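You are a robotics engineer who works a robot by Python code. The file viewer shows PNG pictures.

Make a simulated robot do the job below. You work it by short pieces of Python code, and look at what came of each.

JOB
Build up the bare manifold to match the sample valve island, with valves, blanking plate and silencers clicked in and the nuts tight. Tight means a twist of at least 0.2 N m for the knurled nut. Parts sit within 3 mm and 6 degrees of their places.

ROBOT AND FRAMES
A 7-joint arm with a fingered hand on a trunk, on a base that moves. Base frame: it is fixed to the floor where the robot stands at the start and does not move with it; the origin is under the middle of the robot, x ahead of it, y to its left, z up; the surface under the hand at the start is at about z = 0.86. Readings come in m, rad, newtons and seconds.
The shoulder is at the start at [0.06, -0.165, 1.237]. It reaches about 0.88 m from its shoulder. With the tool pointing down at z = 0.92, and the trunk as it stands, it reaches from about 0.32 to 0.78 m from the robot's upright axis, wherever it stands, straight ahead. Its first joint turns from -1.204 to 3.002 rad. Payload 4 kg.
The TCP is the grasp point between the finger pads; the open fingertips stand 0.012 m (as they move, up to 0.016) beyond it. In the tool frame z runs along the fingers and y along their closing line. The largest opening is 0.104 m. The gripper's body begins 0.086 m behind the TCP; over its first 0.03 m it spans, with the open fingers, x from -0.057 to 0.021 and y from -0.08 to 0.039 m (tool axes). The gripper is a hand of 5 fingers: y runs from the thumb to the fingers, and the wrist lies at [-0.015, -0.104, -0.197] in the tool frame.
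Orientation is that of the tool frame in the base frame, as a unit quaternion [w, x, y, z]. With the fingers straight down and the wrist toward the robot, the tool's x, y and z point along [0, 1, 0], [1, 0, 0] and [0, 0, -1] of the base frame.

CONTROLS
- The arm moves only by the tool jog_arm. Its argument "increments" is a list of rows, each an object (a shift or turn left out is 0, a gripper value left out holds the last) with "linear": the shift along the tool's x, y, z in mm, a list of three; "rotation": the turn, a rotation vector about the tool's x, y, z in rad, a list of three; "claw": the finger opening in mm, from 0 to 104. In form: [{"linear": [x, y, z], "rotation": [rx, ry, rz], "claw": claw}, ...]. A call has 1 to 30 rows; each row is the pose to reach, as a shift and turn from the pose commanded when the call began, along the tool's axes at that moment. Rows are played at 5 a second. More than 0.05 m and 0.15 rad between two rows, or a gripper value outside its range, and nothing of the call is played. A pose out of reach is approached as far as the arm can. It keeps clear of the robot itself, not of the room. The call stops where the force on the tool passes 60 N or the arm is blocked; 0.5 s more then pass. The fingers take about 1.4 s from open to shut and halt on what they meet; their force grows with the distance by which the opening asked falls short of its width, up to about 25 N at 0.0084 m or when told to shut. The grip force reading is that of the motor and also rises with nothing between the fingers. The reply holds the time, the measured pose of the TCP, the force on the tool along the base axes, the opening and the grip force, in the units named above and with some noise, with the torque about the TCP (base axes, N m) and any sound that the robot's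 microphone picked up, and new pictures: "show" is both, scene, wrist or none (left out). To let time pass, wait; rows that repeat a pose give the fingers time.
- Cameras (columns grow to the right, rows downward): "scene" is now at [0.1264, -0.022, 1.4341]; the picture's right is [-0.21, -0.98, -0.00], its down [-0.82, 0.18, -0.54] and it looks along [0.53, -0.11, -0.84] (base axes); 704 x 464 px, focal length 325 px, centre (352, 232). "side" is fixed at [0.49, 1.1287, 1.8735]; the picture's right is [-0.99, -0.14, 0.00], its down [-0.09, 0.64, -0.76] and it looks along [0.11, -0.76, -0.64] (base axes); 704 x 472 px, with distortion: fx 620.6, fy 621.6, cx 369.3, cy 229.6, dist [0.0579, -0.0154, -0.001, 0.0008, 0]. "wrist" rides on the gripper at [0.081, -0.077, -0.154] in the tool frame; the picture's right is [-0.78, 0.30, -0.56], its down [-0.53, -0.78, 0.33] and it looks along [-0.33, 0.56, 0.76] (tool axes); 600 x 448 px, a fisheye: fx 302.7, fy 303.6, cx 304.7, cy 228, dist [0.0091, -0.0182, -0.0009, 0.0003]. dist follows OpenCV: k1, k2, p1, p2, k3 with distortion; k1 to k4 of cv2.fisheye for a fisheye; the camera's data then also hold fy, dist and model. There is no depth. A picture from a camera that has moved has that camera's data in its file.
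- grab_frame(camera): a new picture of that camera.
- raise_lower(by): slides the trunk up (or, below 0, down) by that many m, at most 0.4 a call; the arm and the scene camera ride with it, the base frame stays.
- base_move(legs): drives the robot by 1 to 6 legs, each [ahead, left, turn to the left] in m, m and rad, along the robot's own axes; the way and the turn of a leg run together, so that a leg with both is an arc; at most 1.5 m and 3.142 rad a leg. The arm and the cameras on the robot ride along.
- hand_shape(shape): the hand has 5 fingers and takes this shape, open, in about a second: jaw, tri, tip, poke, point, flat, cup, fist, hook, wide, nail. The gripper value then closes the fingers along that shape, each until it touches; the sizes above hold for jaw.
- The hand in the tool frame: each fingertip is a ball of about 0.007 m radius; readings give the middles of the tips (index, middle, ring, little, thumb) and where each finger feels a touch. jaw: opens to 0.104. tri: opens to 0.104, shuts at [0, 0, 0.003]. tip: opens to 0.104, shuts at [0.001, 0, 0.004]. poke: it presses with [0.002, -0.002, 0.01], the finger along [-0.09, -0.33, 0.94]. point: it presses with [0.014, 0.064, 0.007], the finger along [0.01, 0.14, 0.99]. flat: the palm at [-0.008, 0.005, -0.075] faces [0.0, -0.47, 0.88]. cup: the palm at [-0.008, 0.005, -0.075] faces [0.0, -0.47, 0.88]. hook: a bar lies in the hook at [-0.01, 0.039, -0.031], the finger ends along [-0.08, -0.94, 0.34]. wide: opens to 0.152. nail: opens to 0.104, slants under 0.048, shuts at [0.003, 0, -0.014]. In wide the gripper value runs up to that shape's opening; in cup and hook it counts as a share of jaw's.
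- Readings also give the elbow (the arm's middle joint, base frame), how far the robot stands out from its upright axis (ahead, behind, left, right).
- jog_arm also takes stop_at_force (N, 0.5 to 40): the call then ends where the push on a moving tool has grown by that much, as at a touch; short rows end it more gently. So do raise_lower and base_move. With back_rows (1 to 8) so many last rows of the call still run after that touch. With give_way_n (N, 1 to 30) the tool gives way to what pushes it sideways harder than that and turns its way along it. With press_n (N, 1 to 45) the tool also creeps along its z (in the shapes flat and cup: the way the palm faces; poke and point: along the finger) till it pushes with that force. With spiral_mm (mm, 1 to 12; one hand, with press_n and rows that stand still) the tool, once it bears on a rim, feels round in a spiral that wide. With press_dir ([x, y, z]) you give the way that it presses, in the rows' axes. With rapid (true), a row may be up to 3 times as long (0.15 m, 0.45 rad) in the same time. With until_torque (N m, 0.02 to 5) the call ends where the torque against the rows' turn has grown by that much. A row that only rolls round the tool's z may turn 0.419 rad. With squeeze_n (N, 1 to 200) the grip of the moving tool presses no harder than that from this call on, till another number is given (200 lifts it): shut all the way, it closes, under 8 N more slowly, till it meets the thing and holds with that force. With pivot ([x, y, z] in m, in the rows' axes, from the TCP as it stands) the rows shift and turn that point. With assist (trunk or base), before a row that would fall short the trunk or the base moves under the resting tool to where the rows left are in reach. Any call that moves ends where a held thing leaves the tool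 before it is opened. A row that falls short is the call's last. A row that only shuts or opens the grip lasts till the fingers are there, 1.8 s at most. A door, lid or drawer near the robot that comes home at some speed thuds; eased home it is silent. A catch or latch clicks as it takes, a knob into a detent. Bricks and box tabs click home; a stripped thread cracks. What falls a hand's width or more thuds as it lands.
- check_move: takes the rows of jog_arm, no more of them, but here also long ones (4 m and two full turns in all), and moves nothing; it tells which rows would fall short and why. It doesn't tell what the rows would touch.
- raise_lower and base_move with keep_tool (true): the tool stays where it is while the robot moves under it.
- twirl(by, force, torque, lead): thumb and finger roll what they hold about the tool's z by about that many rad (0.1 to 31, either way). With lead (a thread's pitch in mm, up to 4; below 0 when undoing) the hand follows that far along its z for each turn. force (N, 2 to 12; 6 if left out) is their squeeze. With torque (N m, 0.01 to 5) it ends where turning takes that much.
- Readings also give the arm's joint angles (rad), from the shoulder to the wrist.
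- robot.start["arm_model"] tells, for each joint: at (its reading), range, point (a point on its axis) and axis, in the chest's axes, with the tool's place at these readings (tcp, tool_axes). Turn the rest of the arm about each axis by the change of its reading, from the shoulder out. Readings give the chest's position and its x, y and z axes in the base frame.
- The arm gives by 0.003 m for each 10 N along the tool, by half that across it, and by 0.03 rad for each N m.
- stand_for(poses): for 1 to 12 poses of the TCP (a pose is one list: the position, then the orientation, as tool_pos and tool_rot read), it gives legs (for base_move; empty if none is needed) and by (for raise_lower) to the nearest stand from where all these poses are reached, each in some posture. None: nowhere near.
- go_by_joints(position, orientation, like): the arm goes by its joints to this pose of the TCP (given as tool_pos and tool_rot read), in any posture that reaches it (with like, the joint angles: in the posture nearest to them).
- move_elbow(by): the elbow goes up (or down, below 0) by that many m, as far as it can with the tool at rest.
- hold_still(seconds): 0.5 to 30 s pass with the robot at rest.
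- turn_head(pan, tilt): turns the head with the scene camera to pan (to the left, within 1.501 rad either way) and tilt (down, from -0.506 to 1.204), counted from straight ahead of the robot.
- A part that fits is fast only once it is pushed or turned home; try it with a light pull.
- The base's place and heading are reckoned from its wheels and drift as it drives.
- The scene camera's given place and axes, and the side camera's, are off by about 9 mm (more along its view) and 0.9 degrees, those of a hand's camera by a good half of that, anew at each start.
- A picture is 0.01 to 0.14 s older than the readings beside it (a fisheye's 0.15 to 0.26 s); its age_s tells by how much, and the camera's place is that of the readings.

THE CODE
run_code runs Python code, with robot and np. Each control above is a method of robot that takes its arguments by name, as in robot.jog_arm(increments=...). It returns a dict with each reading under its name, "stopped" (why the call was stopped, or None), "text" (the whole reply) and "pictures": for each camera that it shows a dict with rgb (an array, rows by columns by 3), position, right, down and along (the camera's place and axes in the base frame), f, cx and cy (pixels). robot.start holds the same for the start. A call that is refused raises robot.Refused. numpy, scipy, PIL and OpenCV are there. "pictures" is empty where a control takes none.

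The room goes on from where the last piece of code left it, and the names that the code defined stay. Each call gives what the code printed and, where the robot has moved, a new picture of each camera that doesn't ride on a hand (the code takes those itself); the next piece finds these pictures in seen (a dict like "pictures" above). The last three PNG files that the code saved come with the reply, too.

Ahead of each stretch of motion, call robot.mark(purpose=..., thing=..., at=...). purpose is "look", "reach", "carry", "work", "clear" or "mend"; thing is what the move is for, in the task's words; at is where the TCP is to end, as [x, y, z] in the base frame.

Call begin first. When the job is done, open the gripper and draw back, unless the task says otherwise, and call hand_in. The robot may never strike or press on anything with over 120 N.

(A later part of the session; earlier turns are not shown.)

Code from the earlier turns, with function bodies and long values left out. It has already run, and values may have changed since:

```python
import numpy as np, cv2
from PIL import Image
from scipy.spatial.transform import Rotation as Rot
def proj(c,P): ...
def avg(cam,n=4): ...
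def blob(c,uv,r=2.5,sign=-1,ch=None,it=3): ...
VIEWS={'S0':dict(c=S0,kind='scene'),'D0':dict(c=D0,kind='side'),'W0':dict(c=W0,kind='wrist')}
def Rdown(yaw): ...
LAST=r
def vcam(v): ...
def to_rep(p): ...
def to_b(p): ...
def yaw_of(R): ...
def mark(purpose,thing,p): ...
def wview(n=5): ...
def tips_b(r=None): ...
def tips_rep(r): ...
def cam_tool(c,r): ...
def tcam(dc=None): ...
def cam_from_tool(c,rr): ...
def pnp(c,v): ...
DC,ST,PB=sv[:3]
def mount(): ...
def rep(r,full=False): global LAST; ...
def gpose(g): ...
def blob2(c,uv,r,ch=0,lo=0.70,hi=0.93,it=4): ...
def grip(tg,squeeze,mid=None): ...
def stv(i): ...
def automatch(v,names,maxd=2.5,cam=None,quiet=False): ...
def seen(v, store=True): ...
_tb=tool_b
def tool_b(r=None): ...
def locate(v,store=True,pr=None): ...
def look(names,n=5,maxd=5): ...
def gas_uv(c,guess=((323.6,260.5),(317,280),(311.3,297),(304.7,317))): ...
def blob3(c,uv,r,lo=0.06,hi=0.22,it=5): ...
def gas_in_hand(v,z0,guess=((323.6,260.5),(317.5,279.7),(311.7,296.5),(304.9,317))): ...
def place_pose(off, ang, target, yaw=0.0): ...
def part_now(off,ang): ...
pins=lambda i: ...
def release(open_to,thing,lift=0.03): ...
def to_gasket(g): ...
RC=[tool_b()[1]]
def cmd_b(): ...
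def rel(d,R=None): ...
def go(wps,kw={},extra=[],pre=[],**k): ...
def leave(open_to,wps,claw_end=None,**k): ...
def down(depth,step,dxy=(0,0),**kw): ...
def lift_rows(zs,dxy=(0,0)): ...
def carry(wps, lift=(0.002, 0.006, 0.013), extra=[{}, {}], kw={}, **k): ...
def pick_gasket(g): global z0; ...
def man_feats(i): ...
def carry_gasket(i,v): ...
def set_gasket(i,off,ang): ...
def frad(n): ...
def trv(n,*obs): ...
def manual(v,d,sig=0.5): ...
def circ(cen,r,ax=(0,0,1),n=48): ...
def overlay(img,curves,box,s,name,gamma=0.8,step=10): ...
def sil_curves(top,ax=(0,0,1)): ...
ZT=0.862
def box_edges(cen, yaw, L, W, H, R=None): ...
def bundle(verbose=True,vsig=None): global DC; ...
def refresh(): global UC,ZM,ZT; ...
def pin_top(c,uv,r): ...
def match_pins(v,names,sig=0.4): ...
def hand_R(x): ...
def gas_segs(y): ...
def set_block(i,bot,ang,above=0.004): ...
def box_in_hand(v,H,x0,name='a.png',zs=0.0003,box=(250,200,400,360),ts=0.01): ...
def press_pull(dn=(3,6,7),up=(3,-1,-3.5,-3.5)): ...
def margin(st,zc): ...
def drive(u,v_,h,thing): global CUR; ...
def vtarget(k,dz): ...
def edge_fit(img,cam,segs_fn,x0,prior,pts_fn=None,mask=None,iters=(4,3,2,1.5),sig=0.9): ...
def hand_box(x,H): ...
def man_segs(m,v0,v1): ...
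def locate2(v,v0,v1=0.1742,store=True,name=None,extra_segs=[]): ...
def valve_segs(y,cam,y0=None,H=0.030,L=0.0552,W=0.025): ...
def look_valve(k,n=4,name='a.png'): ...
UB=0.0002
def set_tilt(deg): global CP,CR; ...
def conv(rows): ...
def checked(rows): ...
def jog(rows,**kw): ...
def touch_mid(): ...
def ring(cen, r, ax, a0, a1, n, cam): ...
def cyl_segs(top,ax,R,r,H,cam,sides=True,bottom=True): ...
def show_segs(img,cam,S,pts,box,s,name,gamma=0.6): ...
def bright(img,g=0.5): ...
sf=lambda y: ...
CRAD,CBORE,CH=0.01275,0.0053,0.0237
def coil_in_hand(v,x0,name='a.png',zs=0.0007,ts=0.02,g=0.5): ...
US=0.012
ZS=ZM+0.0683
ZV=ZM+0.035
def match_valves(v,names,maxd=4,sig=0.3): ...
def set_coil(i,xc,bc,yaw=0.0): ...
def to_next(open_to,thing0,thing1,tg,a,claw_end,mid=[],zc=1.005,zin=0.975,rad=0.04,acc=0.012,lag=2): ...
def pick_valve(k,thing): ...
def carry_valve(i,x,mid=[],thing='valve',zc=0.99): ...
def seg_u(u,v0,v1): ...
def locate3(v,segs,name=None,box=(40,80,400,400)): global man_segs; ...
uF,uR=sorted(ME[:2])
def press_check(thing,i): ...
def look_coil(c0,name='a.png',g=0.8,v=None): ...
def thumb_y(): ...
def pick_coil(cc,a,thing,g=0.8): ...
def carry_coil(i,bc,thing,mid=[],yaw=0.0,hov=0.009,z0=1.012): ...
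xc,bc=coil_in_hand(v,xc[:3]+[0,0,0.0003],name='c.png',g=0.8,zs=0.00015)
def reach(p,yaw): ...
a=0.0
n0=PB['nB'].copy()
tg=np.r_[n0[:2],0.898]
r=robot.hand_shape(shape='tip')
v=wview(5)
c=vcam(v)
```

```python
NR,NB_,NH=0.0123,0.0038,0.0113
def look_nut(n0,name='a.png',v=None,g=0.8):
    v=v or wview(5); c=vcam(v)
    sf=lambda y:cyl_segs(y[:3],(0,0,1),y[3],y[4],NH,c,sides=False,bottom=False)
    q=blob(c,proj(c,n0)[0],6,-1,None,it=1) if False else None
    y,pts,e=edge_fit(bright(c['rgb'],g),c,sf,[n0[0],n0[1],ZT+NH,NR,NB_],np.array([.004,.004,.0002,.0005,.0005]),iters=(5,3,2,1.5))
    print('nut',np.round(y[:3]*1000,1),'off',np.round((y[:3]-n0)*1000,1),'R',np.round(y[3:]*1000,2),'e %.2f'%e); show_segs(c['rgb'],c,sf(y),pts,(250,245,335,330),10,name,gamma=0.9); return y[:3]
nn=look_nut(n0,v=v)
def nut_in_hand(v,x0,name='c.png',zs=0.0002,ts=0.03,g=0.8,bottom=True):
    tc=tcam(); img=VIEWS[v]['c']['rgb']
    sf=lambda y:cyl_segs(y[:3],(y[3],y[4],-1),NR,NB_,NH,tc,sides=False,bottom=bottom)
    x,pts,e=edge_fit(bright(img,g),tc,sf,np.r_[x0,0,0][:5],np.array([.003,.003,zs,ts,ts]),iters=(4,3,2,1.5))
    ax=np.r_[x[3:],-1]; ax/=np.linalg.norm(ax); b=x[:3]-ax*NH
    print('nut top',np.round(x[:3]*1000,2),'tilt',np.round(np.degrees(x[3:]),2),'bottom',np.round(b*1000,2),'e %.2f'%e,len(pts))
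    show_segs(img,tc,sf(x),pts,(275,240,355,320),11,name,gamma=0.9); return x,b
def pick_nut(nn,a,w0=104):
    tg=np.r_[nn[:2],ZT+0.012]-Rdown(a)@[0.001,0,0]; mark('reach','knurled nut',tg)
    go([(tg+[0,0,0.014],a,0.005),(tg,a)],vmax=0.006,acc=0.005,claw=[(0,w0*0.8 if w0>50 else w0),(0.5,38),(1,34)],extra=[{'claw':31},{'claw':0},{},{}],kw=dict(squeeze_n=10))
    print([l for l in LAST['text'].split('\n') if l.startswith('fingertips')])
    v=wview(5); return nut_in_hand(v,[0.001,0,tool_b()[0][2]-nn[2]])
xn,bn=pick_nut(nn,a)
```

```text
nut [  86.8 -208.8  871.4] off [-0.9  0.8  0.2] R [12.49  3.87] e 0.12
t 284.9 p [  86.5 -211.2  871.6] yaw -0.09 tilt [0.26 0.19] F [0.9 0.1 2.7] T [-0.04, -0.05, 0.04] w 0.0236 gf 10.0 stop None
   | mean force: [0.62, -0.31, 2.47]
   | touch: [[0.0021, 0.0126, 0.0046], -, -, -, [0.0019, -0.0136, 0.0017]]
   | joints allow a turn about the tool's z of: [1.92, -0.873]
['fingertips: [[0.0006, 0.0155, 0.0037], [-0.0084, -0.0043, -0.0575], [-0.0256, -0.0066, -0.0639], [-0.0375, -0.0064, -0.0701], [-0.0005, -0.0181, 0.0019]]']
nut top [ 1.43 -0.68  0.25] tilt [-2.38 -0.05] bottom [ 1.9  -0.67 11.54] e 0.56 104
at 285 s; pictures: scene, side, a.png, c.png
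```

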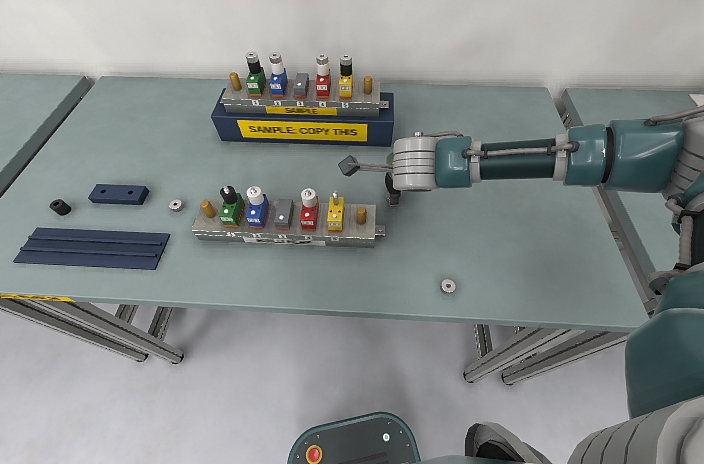

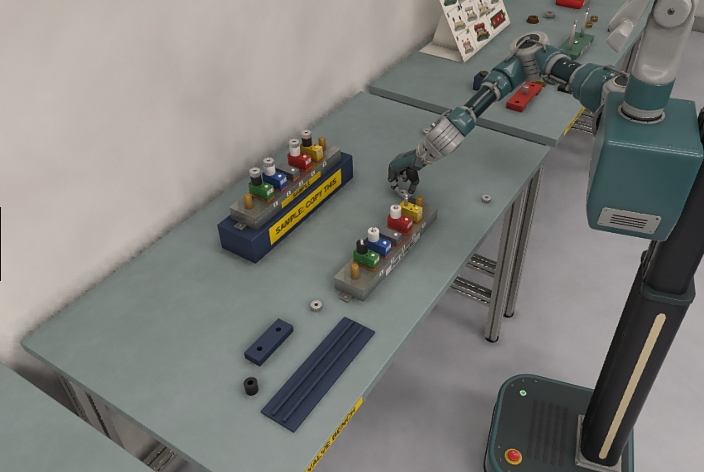

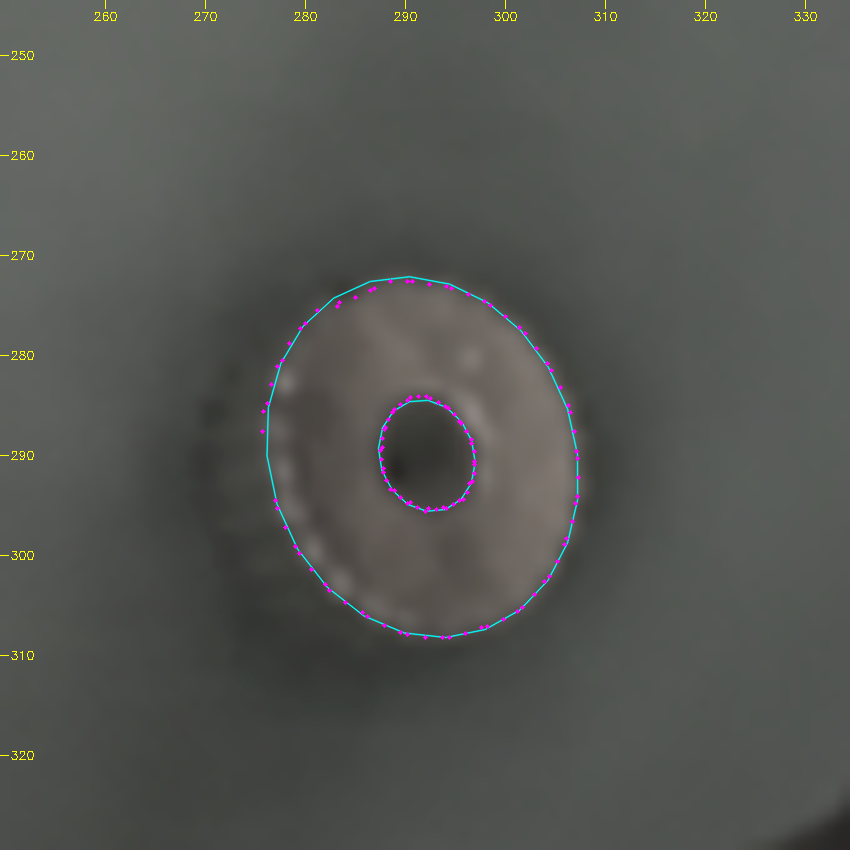

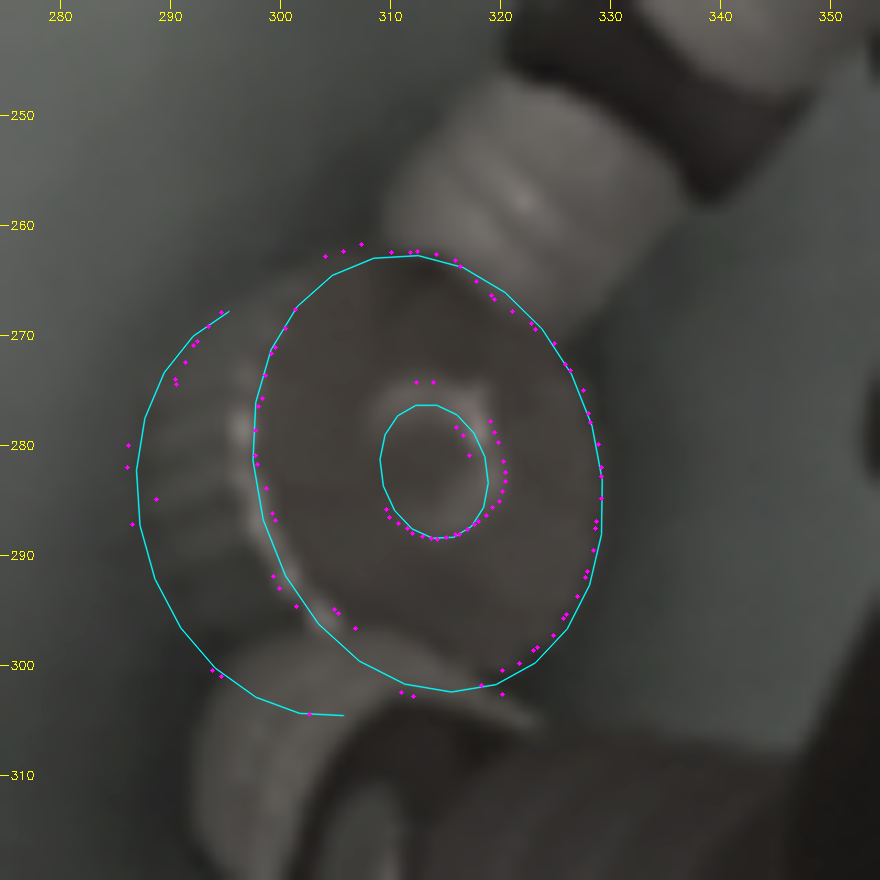

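```python
def carry_nut(i,bn,mid=[],yaw=0.0,hov=0.008,z0=1.0):
    p,R=tool_b(); tp,tR=place_pose(bn,0,(UB+US,stv(i),ZS+hov),yaw)
    mark('carry','knurled nut',tp-[0,0,hov+0.003])
    carry([(np.r_[p[:2],z0],yaw_of(R),0.05)]+mid+[(np.r_[tp[:2],1.008],tR,0.02),(tp,tR)],acc=0.010,lift=(0.003,0.009,0.02))
    assert not LAST['stopped']
    return wview(6)
v=carry_nut(4,bn,z0=1.005)
xn,bn=nut_in_hand(v,xn[:3]); print([l for l in LAST['text'].split('\n') if l.startswith('fingertips')])
c=vcam(v); Image.fromarray(c['rgb']).resize((1200,896)).save('b.png')
match_valves(v,['va1','vb1','vd1','va2','vb2','vd2','va4','vb4','vd4','vd5'],maxd=6)
locate3(v,[seg_u(uF,-0.12,0.0),seg_u(uF,0.0,0.12),seg_u(uR,0.012,0.025),seg_u(uR,-0.03,-0.015)],name='a.png')
print(part_now(bn,0),part_now(xn[:3],0),'target',UB+US,stv(4),ZS)
```

```text
t 288.2 p [ 12.1 -51.5 980.9] yaw -0.12 tilt [0.  0.1] F [ 0.9  0.6 -0.5] T [-0.03, -0.04, 0.03] w 0.0208 gf 4.6 stop None
   | mean force: [0.27, 0.28, 0.24]
   | touch: [[0.0015, 0.0118, 0.0036], -, -, -, [0.0017, -0.013, 0.0031]]
   | joints allow a turn about the tool's z of: [1.396, -4.363]
nut top [ 2.76 -0.23  0.32] tilt [-1.84  2.6 ] bottom [ 3.12 -0.74 11.6 ] e 0.45 126
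['fingertips: [[-0.0002, 0.0173, 0.0045], [-0.008, -0.0042, -0.0565], [-0.025, -0.0046, -0.0635], [-0.0358, -0.0064, -0.0689], [0.0005, -0.0189, 0.0035]]']
W74 seen [ 12.3 -52.4 981.5] yaw 0.05 tilt [-0.04  0.04] n 10 rms 0.42 d [ 1.1  0.4  1.6  0.8 -0.4 -3. ]
{'va1': [0.6, -0.1], 'vb1': [0.0, -0.2], 'vd1': [-0.9, 0.4], 'va2': [0.4, -0.0], 'vb2': [0.3, -0.1], 'vd2': [-0.4, 0.8], 'va4': [0.0, -0.3], 'vb4': [-0.3, -0.3], 'vd4': [-0.6, 0.4], 'vd5': [0.5, 0.4]}
W74 seen2 [ 12.3 -52.5 981.4] yaw 0.03 tilt [-0.04  0.08] edge 0.17 n 92 pts 0.42 d [ 1.3  0.4  1.8  0.8 -0.9 -2.4]
(array([ 0.0116, -0.0493,  0.9698]), np.float64(0.02975743916622704)) (array([ 0.0121, -0.0497,  0.9811]), np.float64(0.02975743916622704)) target 0.0122 -0.04987693554239805 0.9635674449656796
at 288 s; pictures: scene, side, c.png, b.png, a.png
```

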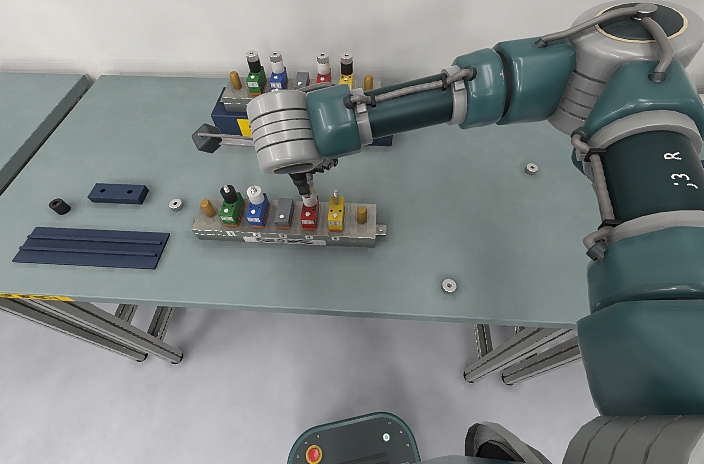

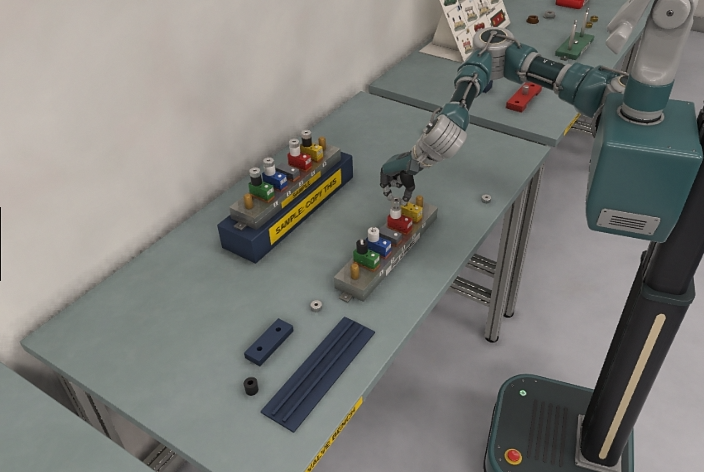

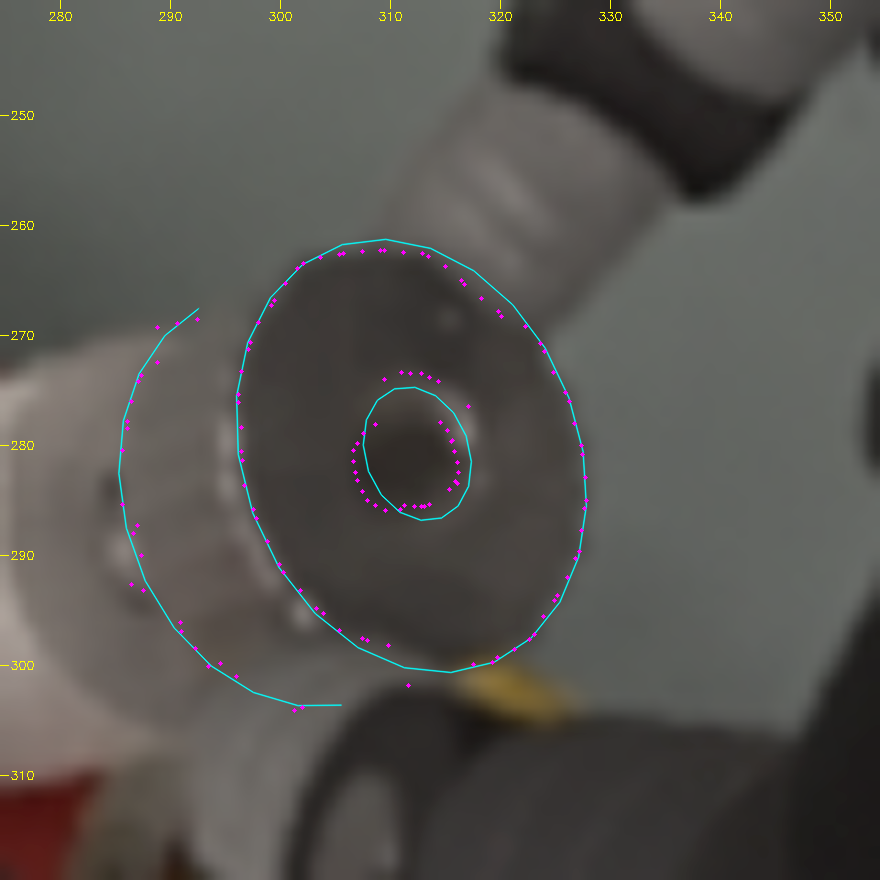

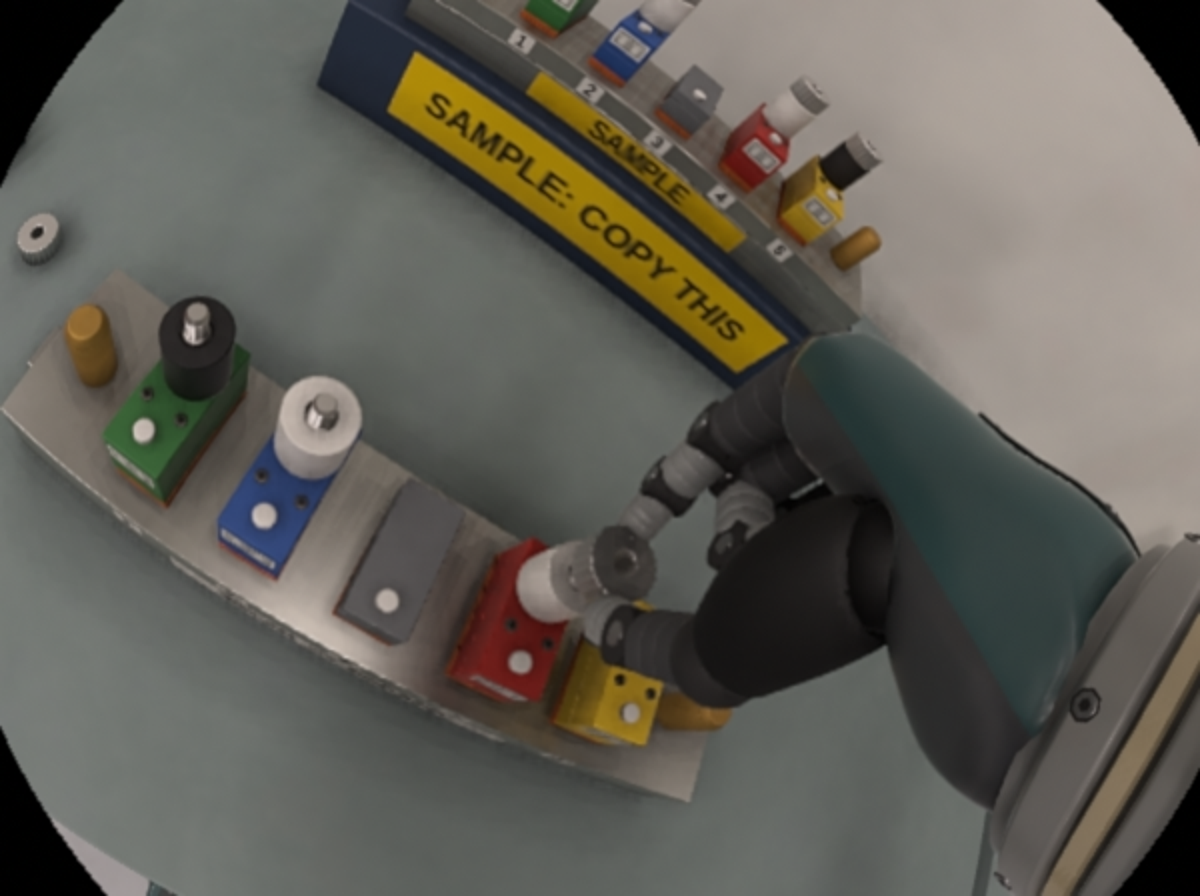

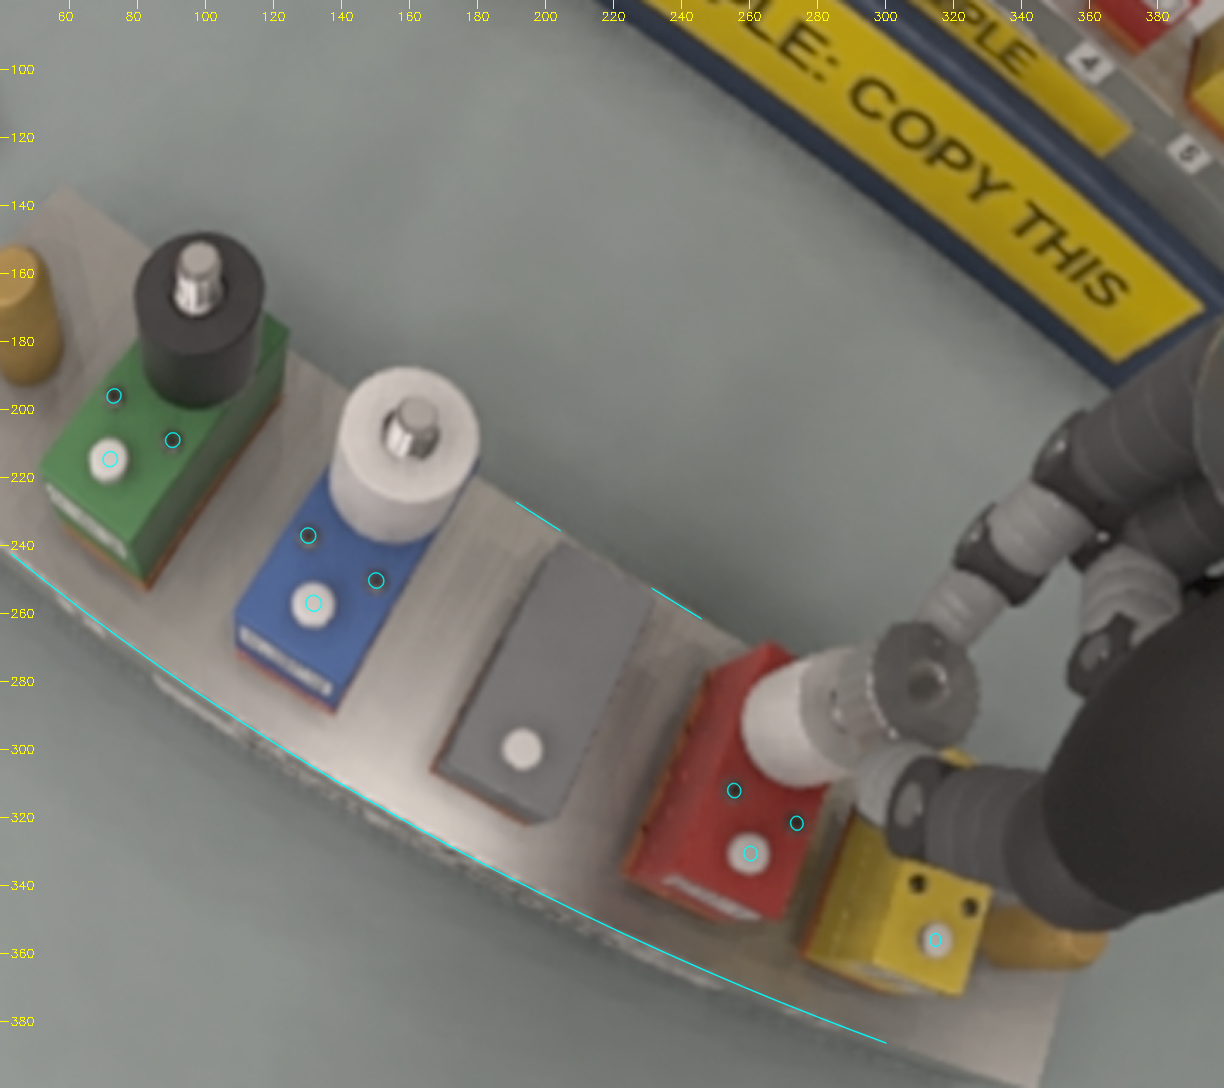

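```python
def set_nut(i,xn,bn,yaw=0.0,f=2.0):
    off=np.r_[0.6*bn[:2]+0.4*xn[:2],bn[2]]
    tp,tR=place_pose(off,0,(UB+US,stv(i),ZS+0.002),yaw)
    go([(tp,tR,0.001),(np.r_[tp[:2],ZS+bn[2]-0.010],tR)],vmax=0.0018,acc=0.002,kw=dict(stop_at_force=f))
    h=(tool_b()[0][2]-bn[2]-ZS)*1000; print('nut bottom over stud tip',h); return h
h=set_nut(4,xn,bn)
v=wview(6); xn2,bn2=nut_in_hand(v,xn[:3])
c=vcam(v); Image.fromarray(c['rgb']).resize((1200,896)).save('b.png')
match_valves(v,['va1','vb1','vd1','va2','vb2','vd2','va4','vb4','vd4','vd5'],maxd=6)
locate3(v,[seg_u(uF,-0.12,0.0),seg_u(uF,0.0,0.12),seg_u(uR,0.012,0.025),seg_u(uR,-0.03,-0.015)])
print(part_now(bn2,0),part_now(xn2[:3],0),'target',UB+US,stv(4),ZS)
```

```text
t 290.3 p [ 13.1 -51.3 972.3] yaw -0.02 tilt [0.14 0.08] F [ 0.7 -0.4 -0.7] T [0.0, 0.01, 0.04] w 0.0228 gf 5.0 stop stopped in row 8: the force on the tool changed by as much as was asked; the commanded pose now lies on the row's line, as far along as the tool got
   | touch: [[0.002, 0.012, 0.0042], -, -, -, [0.0024, -0.012, 0.0014]]
   | joints allow a turn about the tool's z of: [1.396, -4.363]
   | stopped in row 8: the force on the tool changed by as much as was asked; the commanded pose now lies on the row's line, as far along as the tool got
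nut bottom over stud tip -2.866731635181252
nut top [ 3.56 -0.76  0.36] tilt [-0.94  0.93] bottom [ 3.74 -0.94 11.66] e 0.54 120
W75 seen [ 12.2 -52.7 972.9] yaw 0.15 tilt [0.1 0. ] n 10 rms 0.40 d [ 2.3  0.3 -0.1  0.7 -0.5 -3.3]
{'va1': [0.3, -0.1], 'vb1': [0.1, -0.1], 'vd1': [-1.2, 0.5], 'va2': [0.4, -0.1], 'vb2': [0.1, -0.2], 'vd2': [-0.5, 0.6], 'va4': [0.1, -0.2], 'vb4': [-0.3, -0.2], 'vd4': [-0.4, 0.3], 'vd5': [0.2, 0.3]}
W75 seen2 [ 12.3 -52.8 972.8] yaw 0.09 tilt [0.05 0.01] edge 0.23 n 98 pts 0.38 d [ 2.3  0.1  0.1 -0.5 -0.6 -2.8]
(array([ 0.0114, -0.049 ,  0.9611]), np.float64(0.09371985244885193)) (array([ 0.0116, -0.0492,  0.9724]), np.float64(0.09371985244885193)) target 0.0122 -0.04987693554239805 0.9635674449656796
at 290 s; pictures: scene, side, c.png, b.png
```

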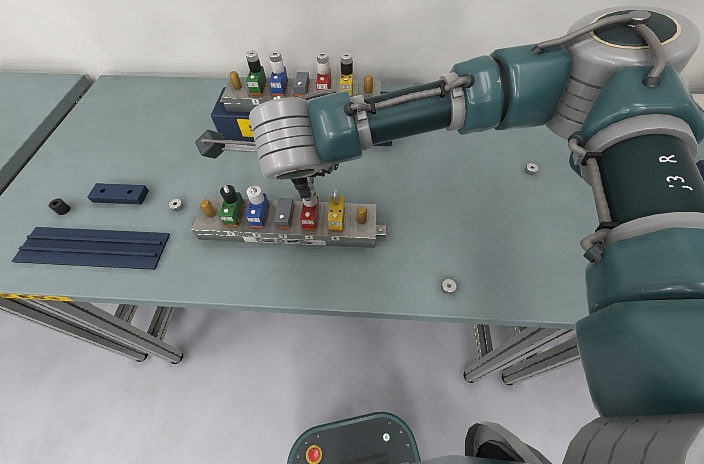

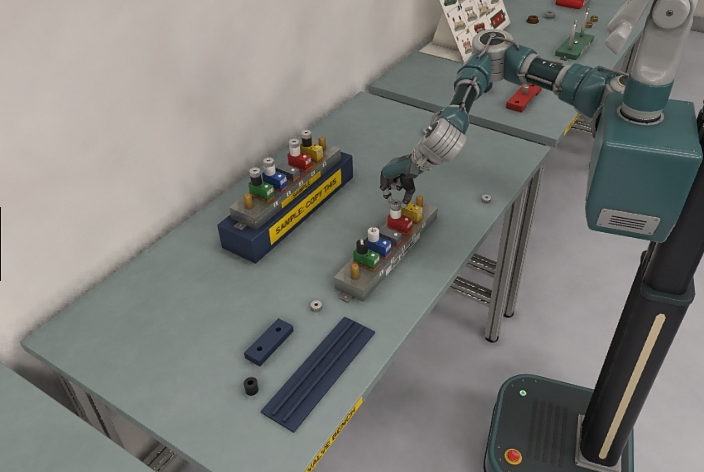

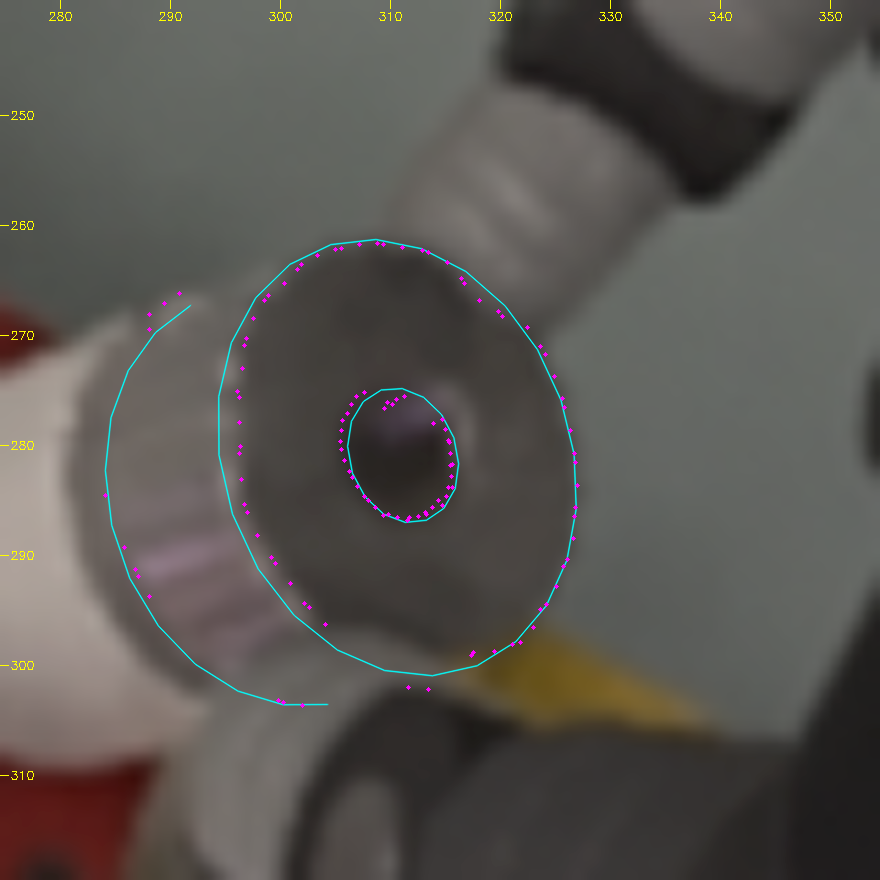

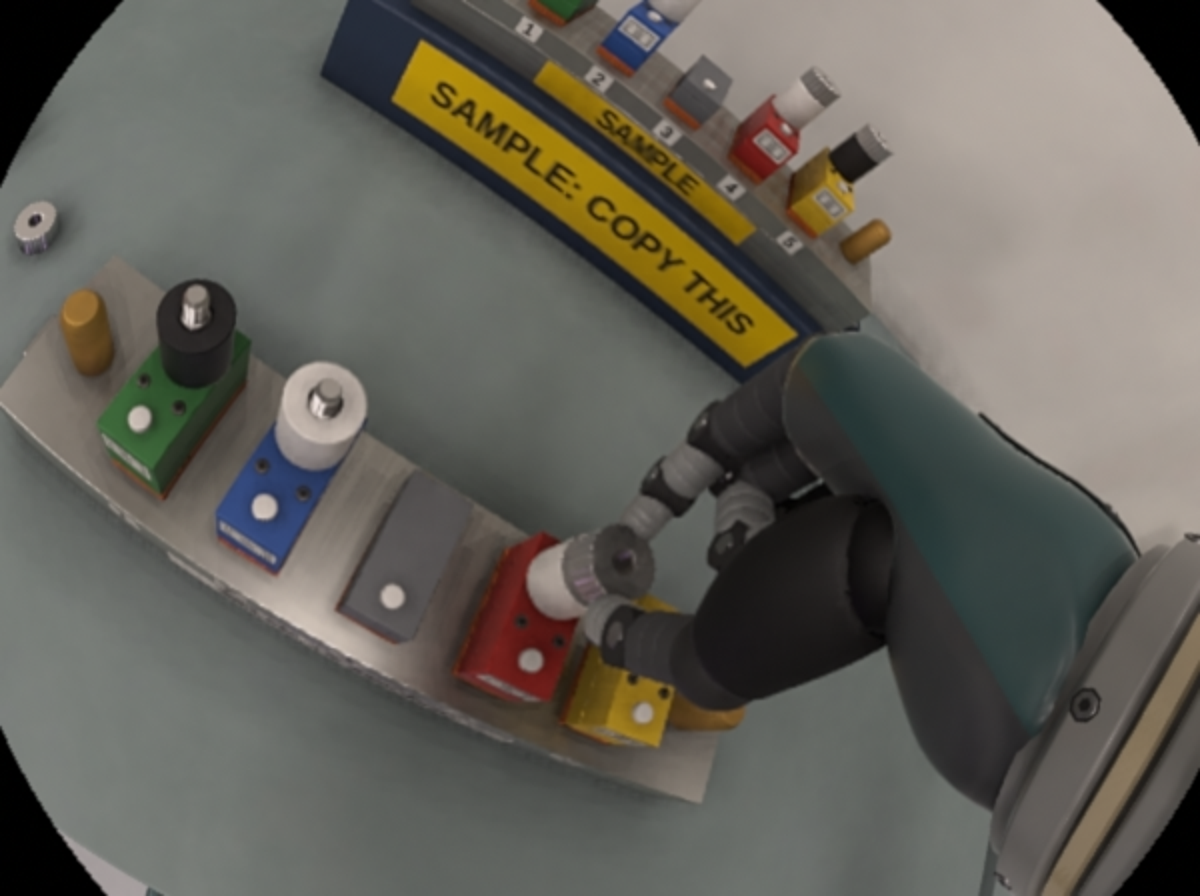

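```python
p,R=cmd_b(); mark('work','knurled nut',(UB+US,stv(4),ZV+CH+0.0095))
r=jog([{'claw':32},{'linear':[1.2,0,1.5]},{'linear':[2.2,0,3.0]},{'linear':[2.2,0,3.0]},{'linear':[2.2,0,3.0]}])
def nut_on_stud(i,name='c.png',z0=None,feats=None,segs=None):
    v=wview(6)
    match_valves(v,feats or FEAT[i],maxd=6); locate3(v,segs or SEG[i]); c=vcam(v)
    sf=lambda y:cyl_segs(np.r_[y[:2],y[2]],(y[3],y[4],1),NR+0.0001,NB_,NH,c,sides=False,bottom=False)
    y,pts,e=edge_fit(bright(c['rgb'],0.8),c,sf,[UB+US,stv(i),z0 or 0.970,0,0],np.array([.00015,.00015,.005,.02,.02]),iters=(5,3,2,1.5))
    print('nut top',np.round(y[:3]*1000,1),'gap to coil %.1f'%((y[2]-NH-ZV-CH)*1000),'tilt',np.round(np.degrees(y[3:]),1),'e %.2f'%e)
    q=proj(c,y[:3])[0]; box=(int(q[0])-45,int(q[1])-35,int(q[0])+35,int(q[1])+45)
    show_segs(c['rgb'],c,sf(y)+ring(np.array([UB+US,stv(i),ZV+CH]),CRAD,(0,0,1),-80,80,10,c['position']),pts,box,11,name,gamma=0.9)
    p,R=tool_b(); print('nut top in hand',np.round(R.T@(y[:3]-p)*1000,1)); return y
FEAT={4:['va1','vb1','vd1','va2','vb2','vd2','va4','vb4','vd4','vd5']}
SEG={4:[seg_u(uF,-0.12,0.0),seg_u(uF,0.0,0.12),seg_u(uR,0.012,0.025),seg_u(uR,-0.03,-0.015)]}
yn=nut_on_stud(4)
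```

```text
t 292.4 p [ 12.9 -49.4 969. ] yaw 0.13 tilt [0.09 0.1 ] F [-0.2  0.4  0.7] T [-0.01, 0.02, 0.02] w 0.0314 gf 0.0 stop None
   | mean force: [-0.12, -0.05, 0.11]
   | joints allow a turn about the tool's z of: [1.92, -4.363]
W76 seen [ 11.8 -50.4 969.7] yaw 0.17 tilt [0.07 0.12] n 10 rms 0.41 d [ 0.4  0.9  0.2  0.2 -0.7 -0.4]
{'va1': [0.5, 0.0], 'vb1': [0.0, -0.2], 'vd1': [-1.2, 0.4], 'va2': [0.4, -0.1], 'vb2': [0.1, -0.1], 'vd2': [-0.5, 0.6], 'va4': [0.1, -0.2], 'vb4': [-0.2, -0.3], 'vd4': [-0.7, 0.2], 'vd5': [0.2, 0.4]}
W76 seen2 [ 11.9 -50.4 969.7] yaw 0.15 tilt [0.02 0.11] edge 0.22 n 95 pts 0.40 d [ 0.5  0.7  0.3 -0.8 -0.8 -0.5]
nut top [ 12.3 -49.9 971.3] gap to coil 6.1 tilt [ 1.  -0.7] e 0.39
nut top in hand [ 0.6  0.4 -1.7]
at 292 s; pictures: scene, side, c.png
```

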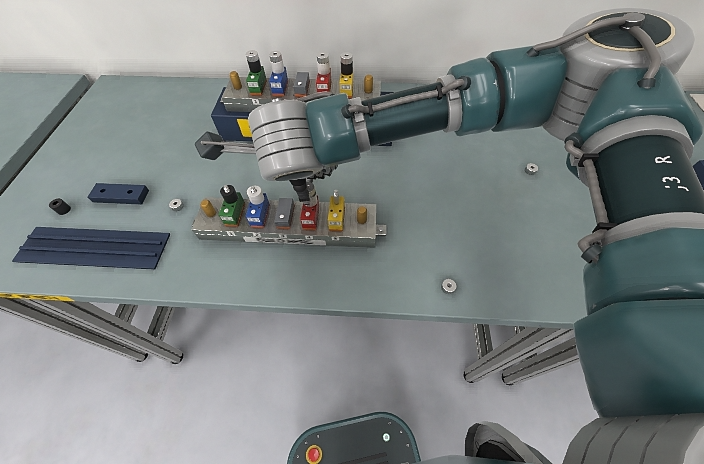

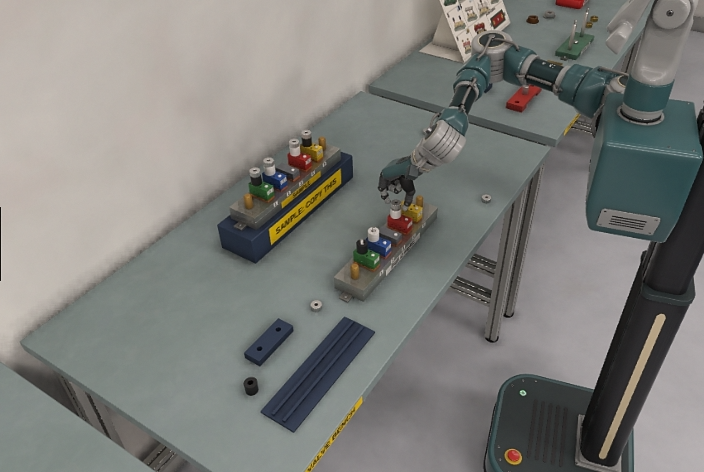

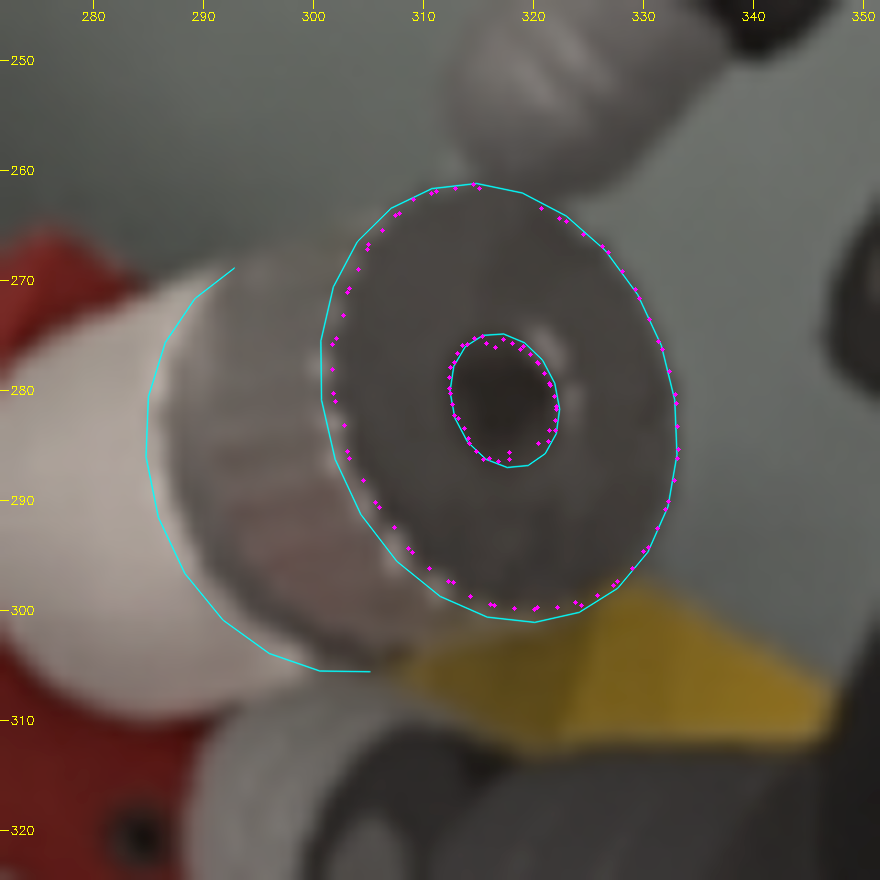

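```python
r=robot.twirl(by=6.3,force=7,torque=0.26,lead=1.25); rep(r); RC[0]=_tb()[1]; print(r['text'][-900:])
yn=nut_on_stud(4,z0=0.970)
```

```text
t 313.2 p [ 11.  -49.3 967.3] yaw 0.05 tilt [0.04 0.08] F [-0.3 -0.6  0.9] T [0.03, 0.04, 0.0] w 0.0291 gf 0.0 stop None
   | mean force: [-0.65, -0.65, 0.09]
   | fingers rolled: 6.266
   | strokes: 9
time: 313.2
tool_pos: [0.5872, -0.036, 0.9673]
tool_rot: [0.0, 0.843, 0.538, 0.001]
force: [-0.5, -0.4, 0.9]
mean force: [-0.65, -0.65, 0.09]
ft_torque: [0.03, 0.04, 0.0]
width: 0.0291
grasp_force: 0.0
shape: tip
fingertips: [[0.0052, 0.0209, 0.0031], [-0.0083, -0.0025, -0.0507], [-0.0253, -0.0053, -0.0592], [-0.0356, -0.0073, -0.0649], [-0.0049, -0.0206, 0.0026]]
joint angles: [1.599, 0.497, -1.768, 1.998, 0.88, -1.543, 1.831]
elbow: [0.3879, -0.3032, 1.2212]
trunk travel left (down, up): [-0.714, 0.196]
robot x, y, heading: [0.0794, 0.0643, -0.182]
stands out: [0.567, 0.24, 0.24, 0.378]
chest position: [0.0831, 0.0624, 1.2194]
chest axes: [[0.9845, -0.1755, -0.0028], [0.1755, 0.9845, 0.0018], [0.0024, -0.0022, 1.0]]
head pan, tilt: [-0.208, 0.998]
fingers rolled: 6.266
strokes: 9
W77 seen [ 11.5 -50.1 968.2] yaw 0.19 tilt [-0.01  0.02] n 10 rms 0.39 d [ 0.7  1.  -0.6  0.4 -0.5 -2.7]
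{'va1': [0.5, -0.0], 'vb1': [0.0, -0.1], 'vd1': [-0.9, 0.3], 'va2': [0.3, -0.1], 'vb2': [0.2, -0.2], 'vd2': [-0.4, 0.7], 'va4': [0.1, -0.1], 'vb4': [-0.1, -0.3], 'vd4': [-0.8, 0.3], 'vd5': [0.1, 0.4]}
W77 seen2 [ 11.6 -50.1 968.2] yaw 0.17 tilt [-0.04  0.03] edge 0.24 n 99 pts 0.38 d [ 0.8  0.9 -0.6 -0.2 -0.7 -2.6]
nut top [ 12.2 -49.9 969.5] gap to coil 4.2 tilt [-0.2 -0.3] e 0.23
nut top in hand [ 0.3  0.6 -1.3]
at 313 s; pictures: scene, side, c.png
```

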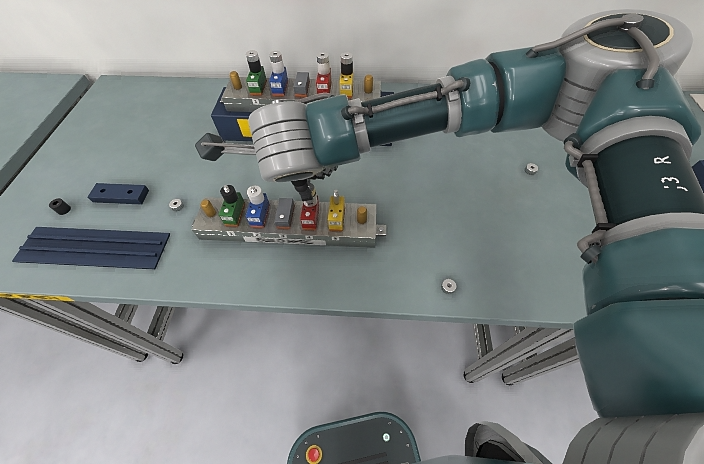

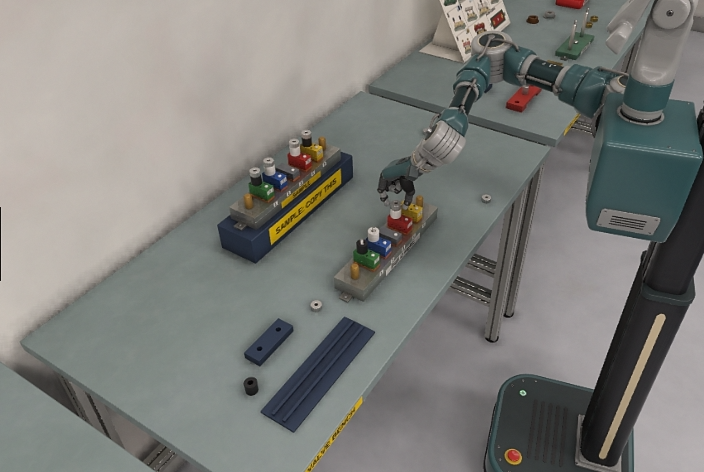

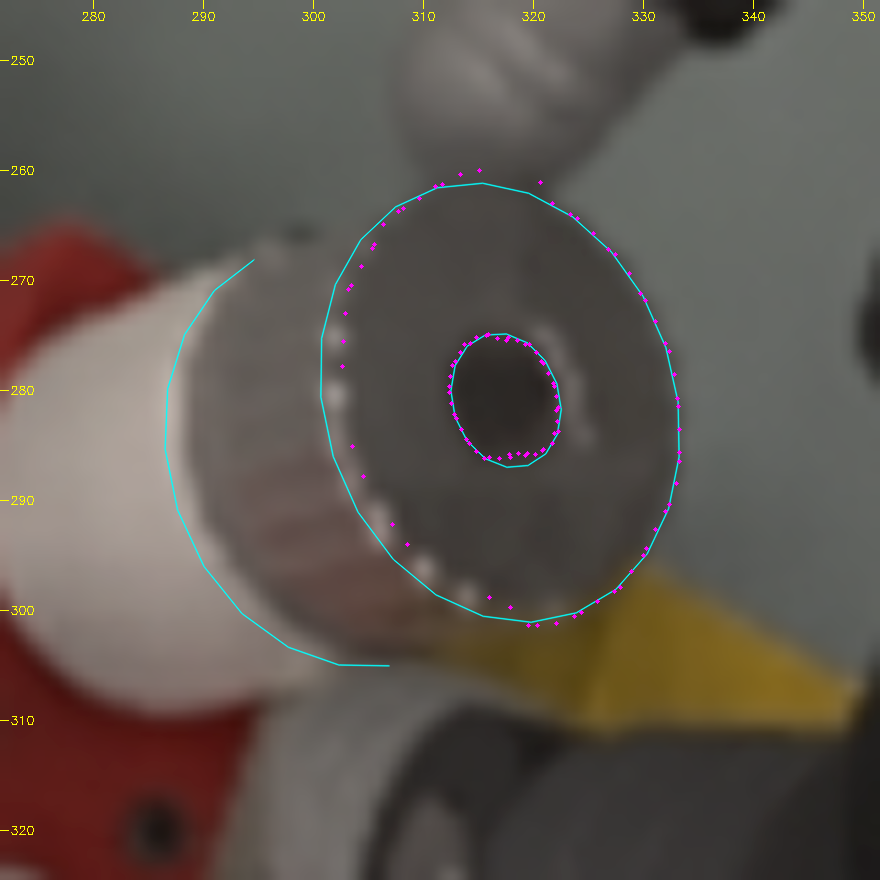

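```python
r=robot.twirl(by=21,force=7,torque=0.26,lead=1.5); rep(r); RC[0]=_tb()[1]; print(r['text'][-500:])
yn=nut_on_stud(4,z0=0.967)
```

```text
t 391.3 p [  6.4 -32.3 964. ] yaw 35.04 tilt [-0.55  0.87] F [-0.7 -0.1 -0.6] T [-0.01, 0.01, -0.01] w 0.0001 gf 19.6 stop the grip shut on nothing
   | mean force: [-2.79, 2.55, 0.44]
   | fingers rolled: 17.191
   | strokes: 22
   | stopped: the grip shut on nothing
6, -0.0664], [0.0021, -0.0082, 0.0023]]
joint angles: [1.433, 0.648, -1.592, 2.018, 0.85, -1.201, 1.15]
elbow: [0.3527, -0.3432, 1.1795]
trunk travel left (down, up): [-0.714, 0.196]
robot x, y, heading: [0.0794, 0.0642, -0.182]
stands out: [0.565, 0.24, 0.24, 0.419]
chest position: [0.0827, 0.0623, 1.2194]
chest axes: [[0.9845, -0.1756, -0.0024], [0.1756, 0.9845, 0.0018], [0.0021, -0.0022, 1.0]]
head pan, tilt: [-0.208, 0.998]
fingers rolled: 17.191
strokes: 22
stopped: the grip shut on nothing
W78 seen [  5.8 -33.7 965.1] yaw 35.14 tilt [-0.56  0.84] n 10 rms 0.35 d [ 2.1  2.8 -0.4  0.8 -0.5 -1.6]
{'va1': [0.4, 0.3], 'vb1': [0.1, 0.0], 'vd1': [-0.9, -0.7], 'va2': [0.2, 0.3], 'vb2': [-0.0, 0.1], 'vd2': [-0.6, -0.2], 'va4': [0.3, -0.1], 'vb4': [-0.0, -0.1], 'vd4': [-0.4, -0.0], 'vd5': [0.0, 0.5]}
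W78 seen2 [  6.1 -33.7 964.8] yaw 35.15 tilt [-0.53  0.88] edge 0.29 n 100 pts 0.34 d [ 2.1  3.  -0.1  1.6 -0.3 -1.3]
nut top [ 12.2 -49.7 963.2] gap to coil -2.1 tilt [-0.3  0.2] e 0.68
nut top in hand [-16.7  -4.2   1.4]
at 392 s; pictures: scene, side, c.png
```

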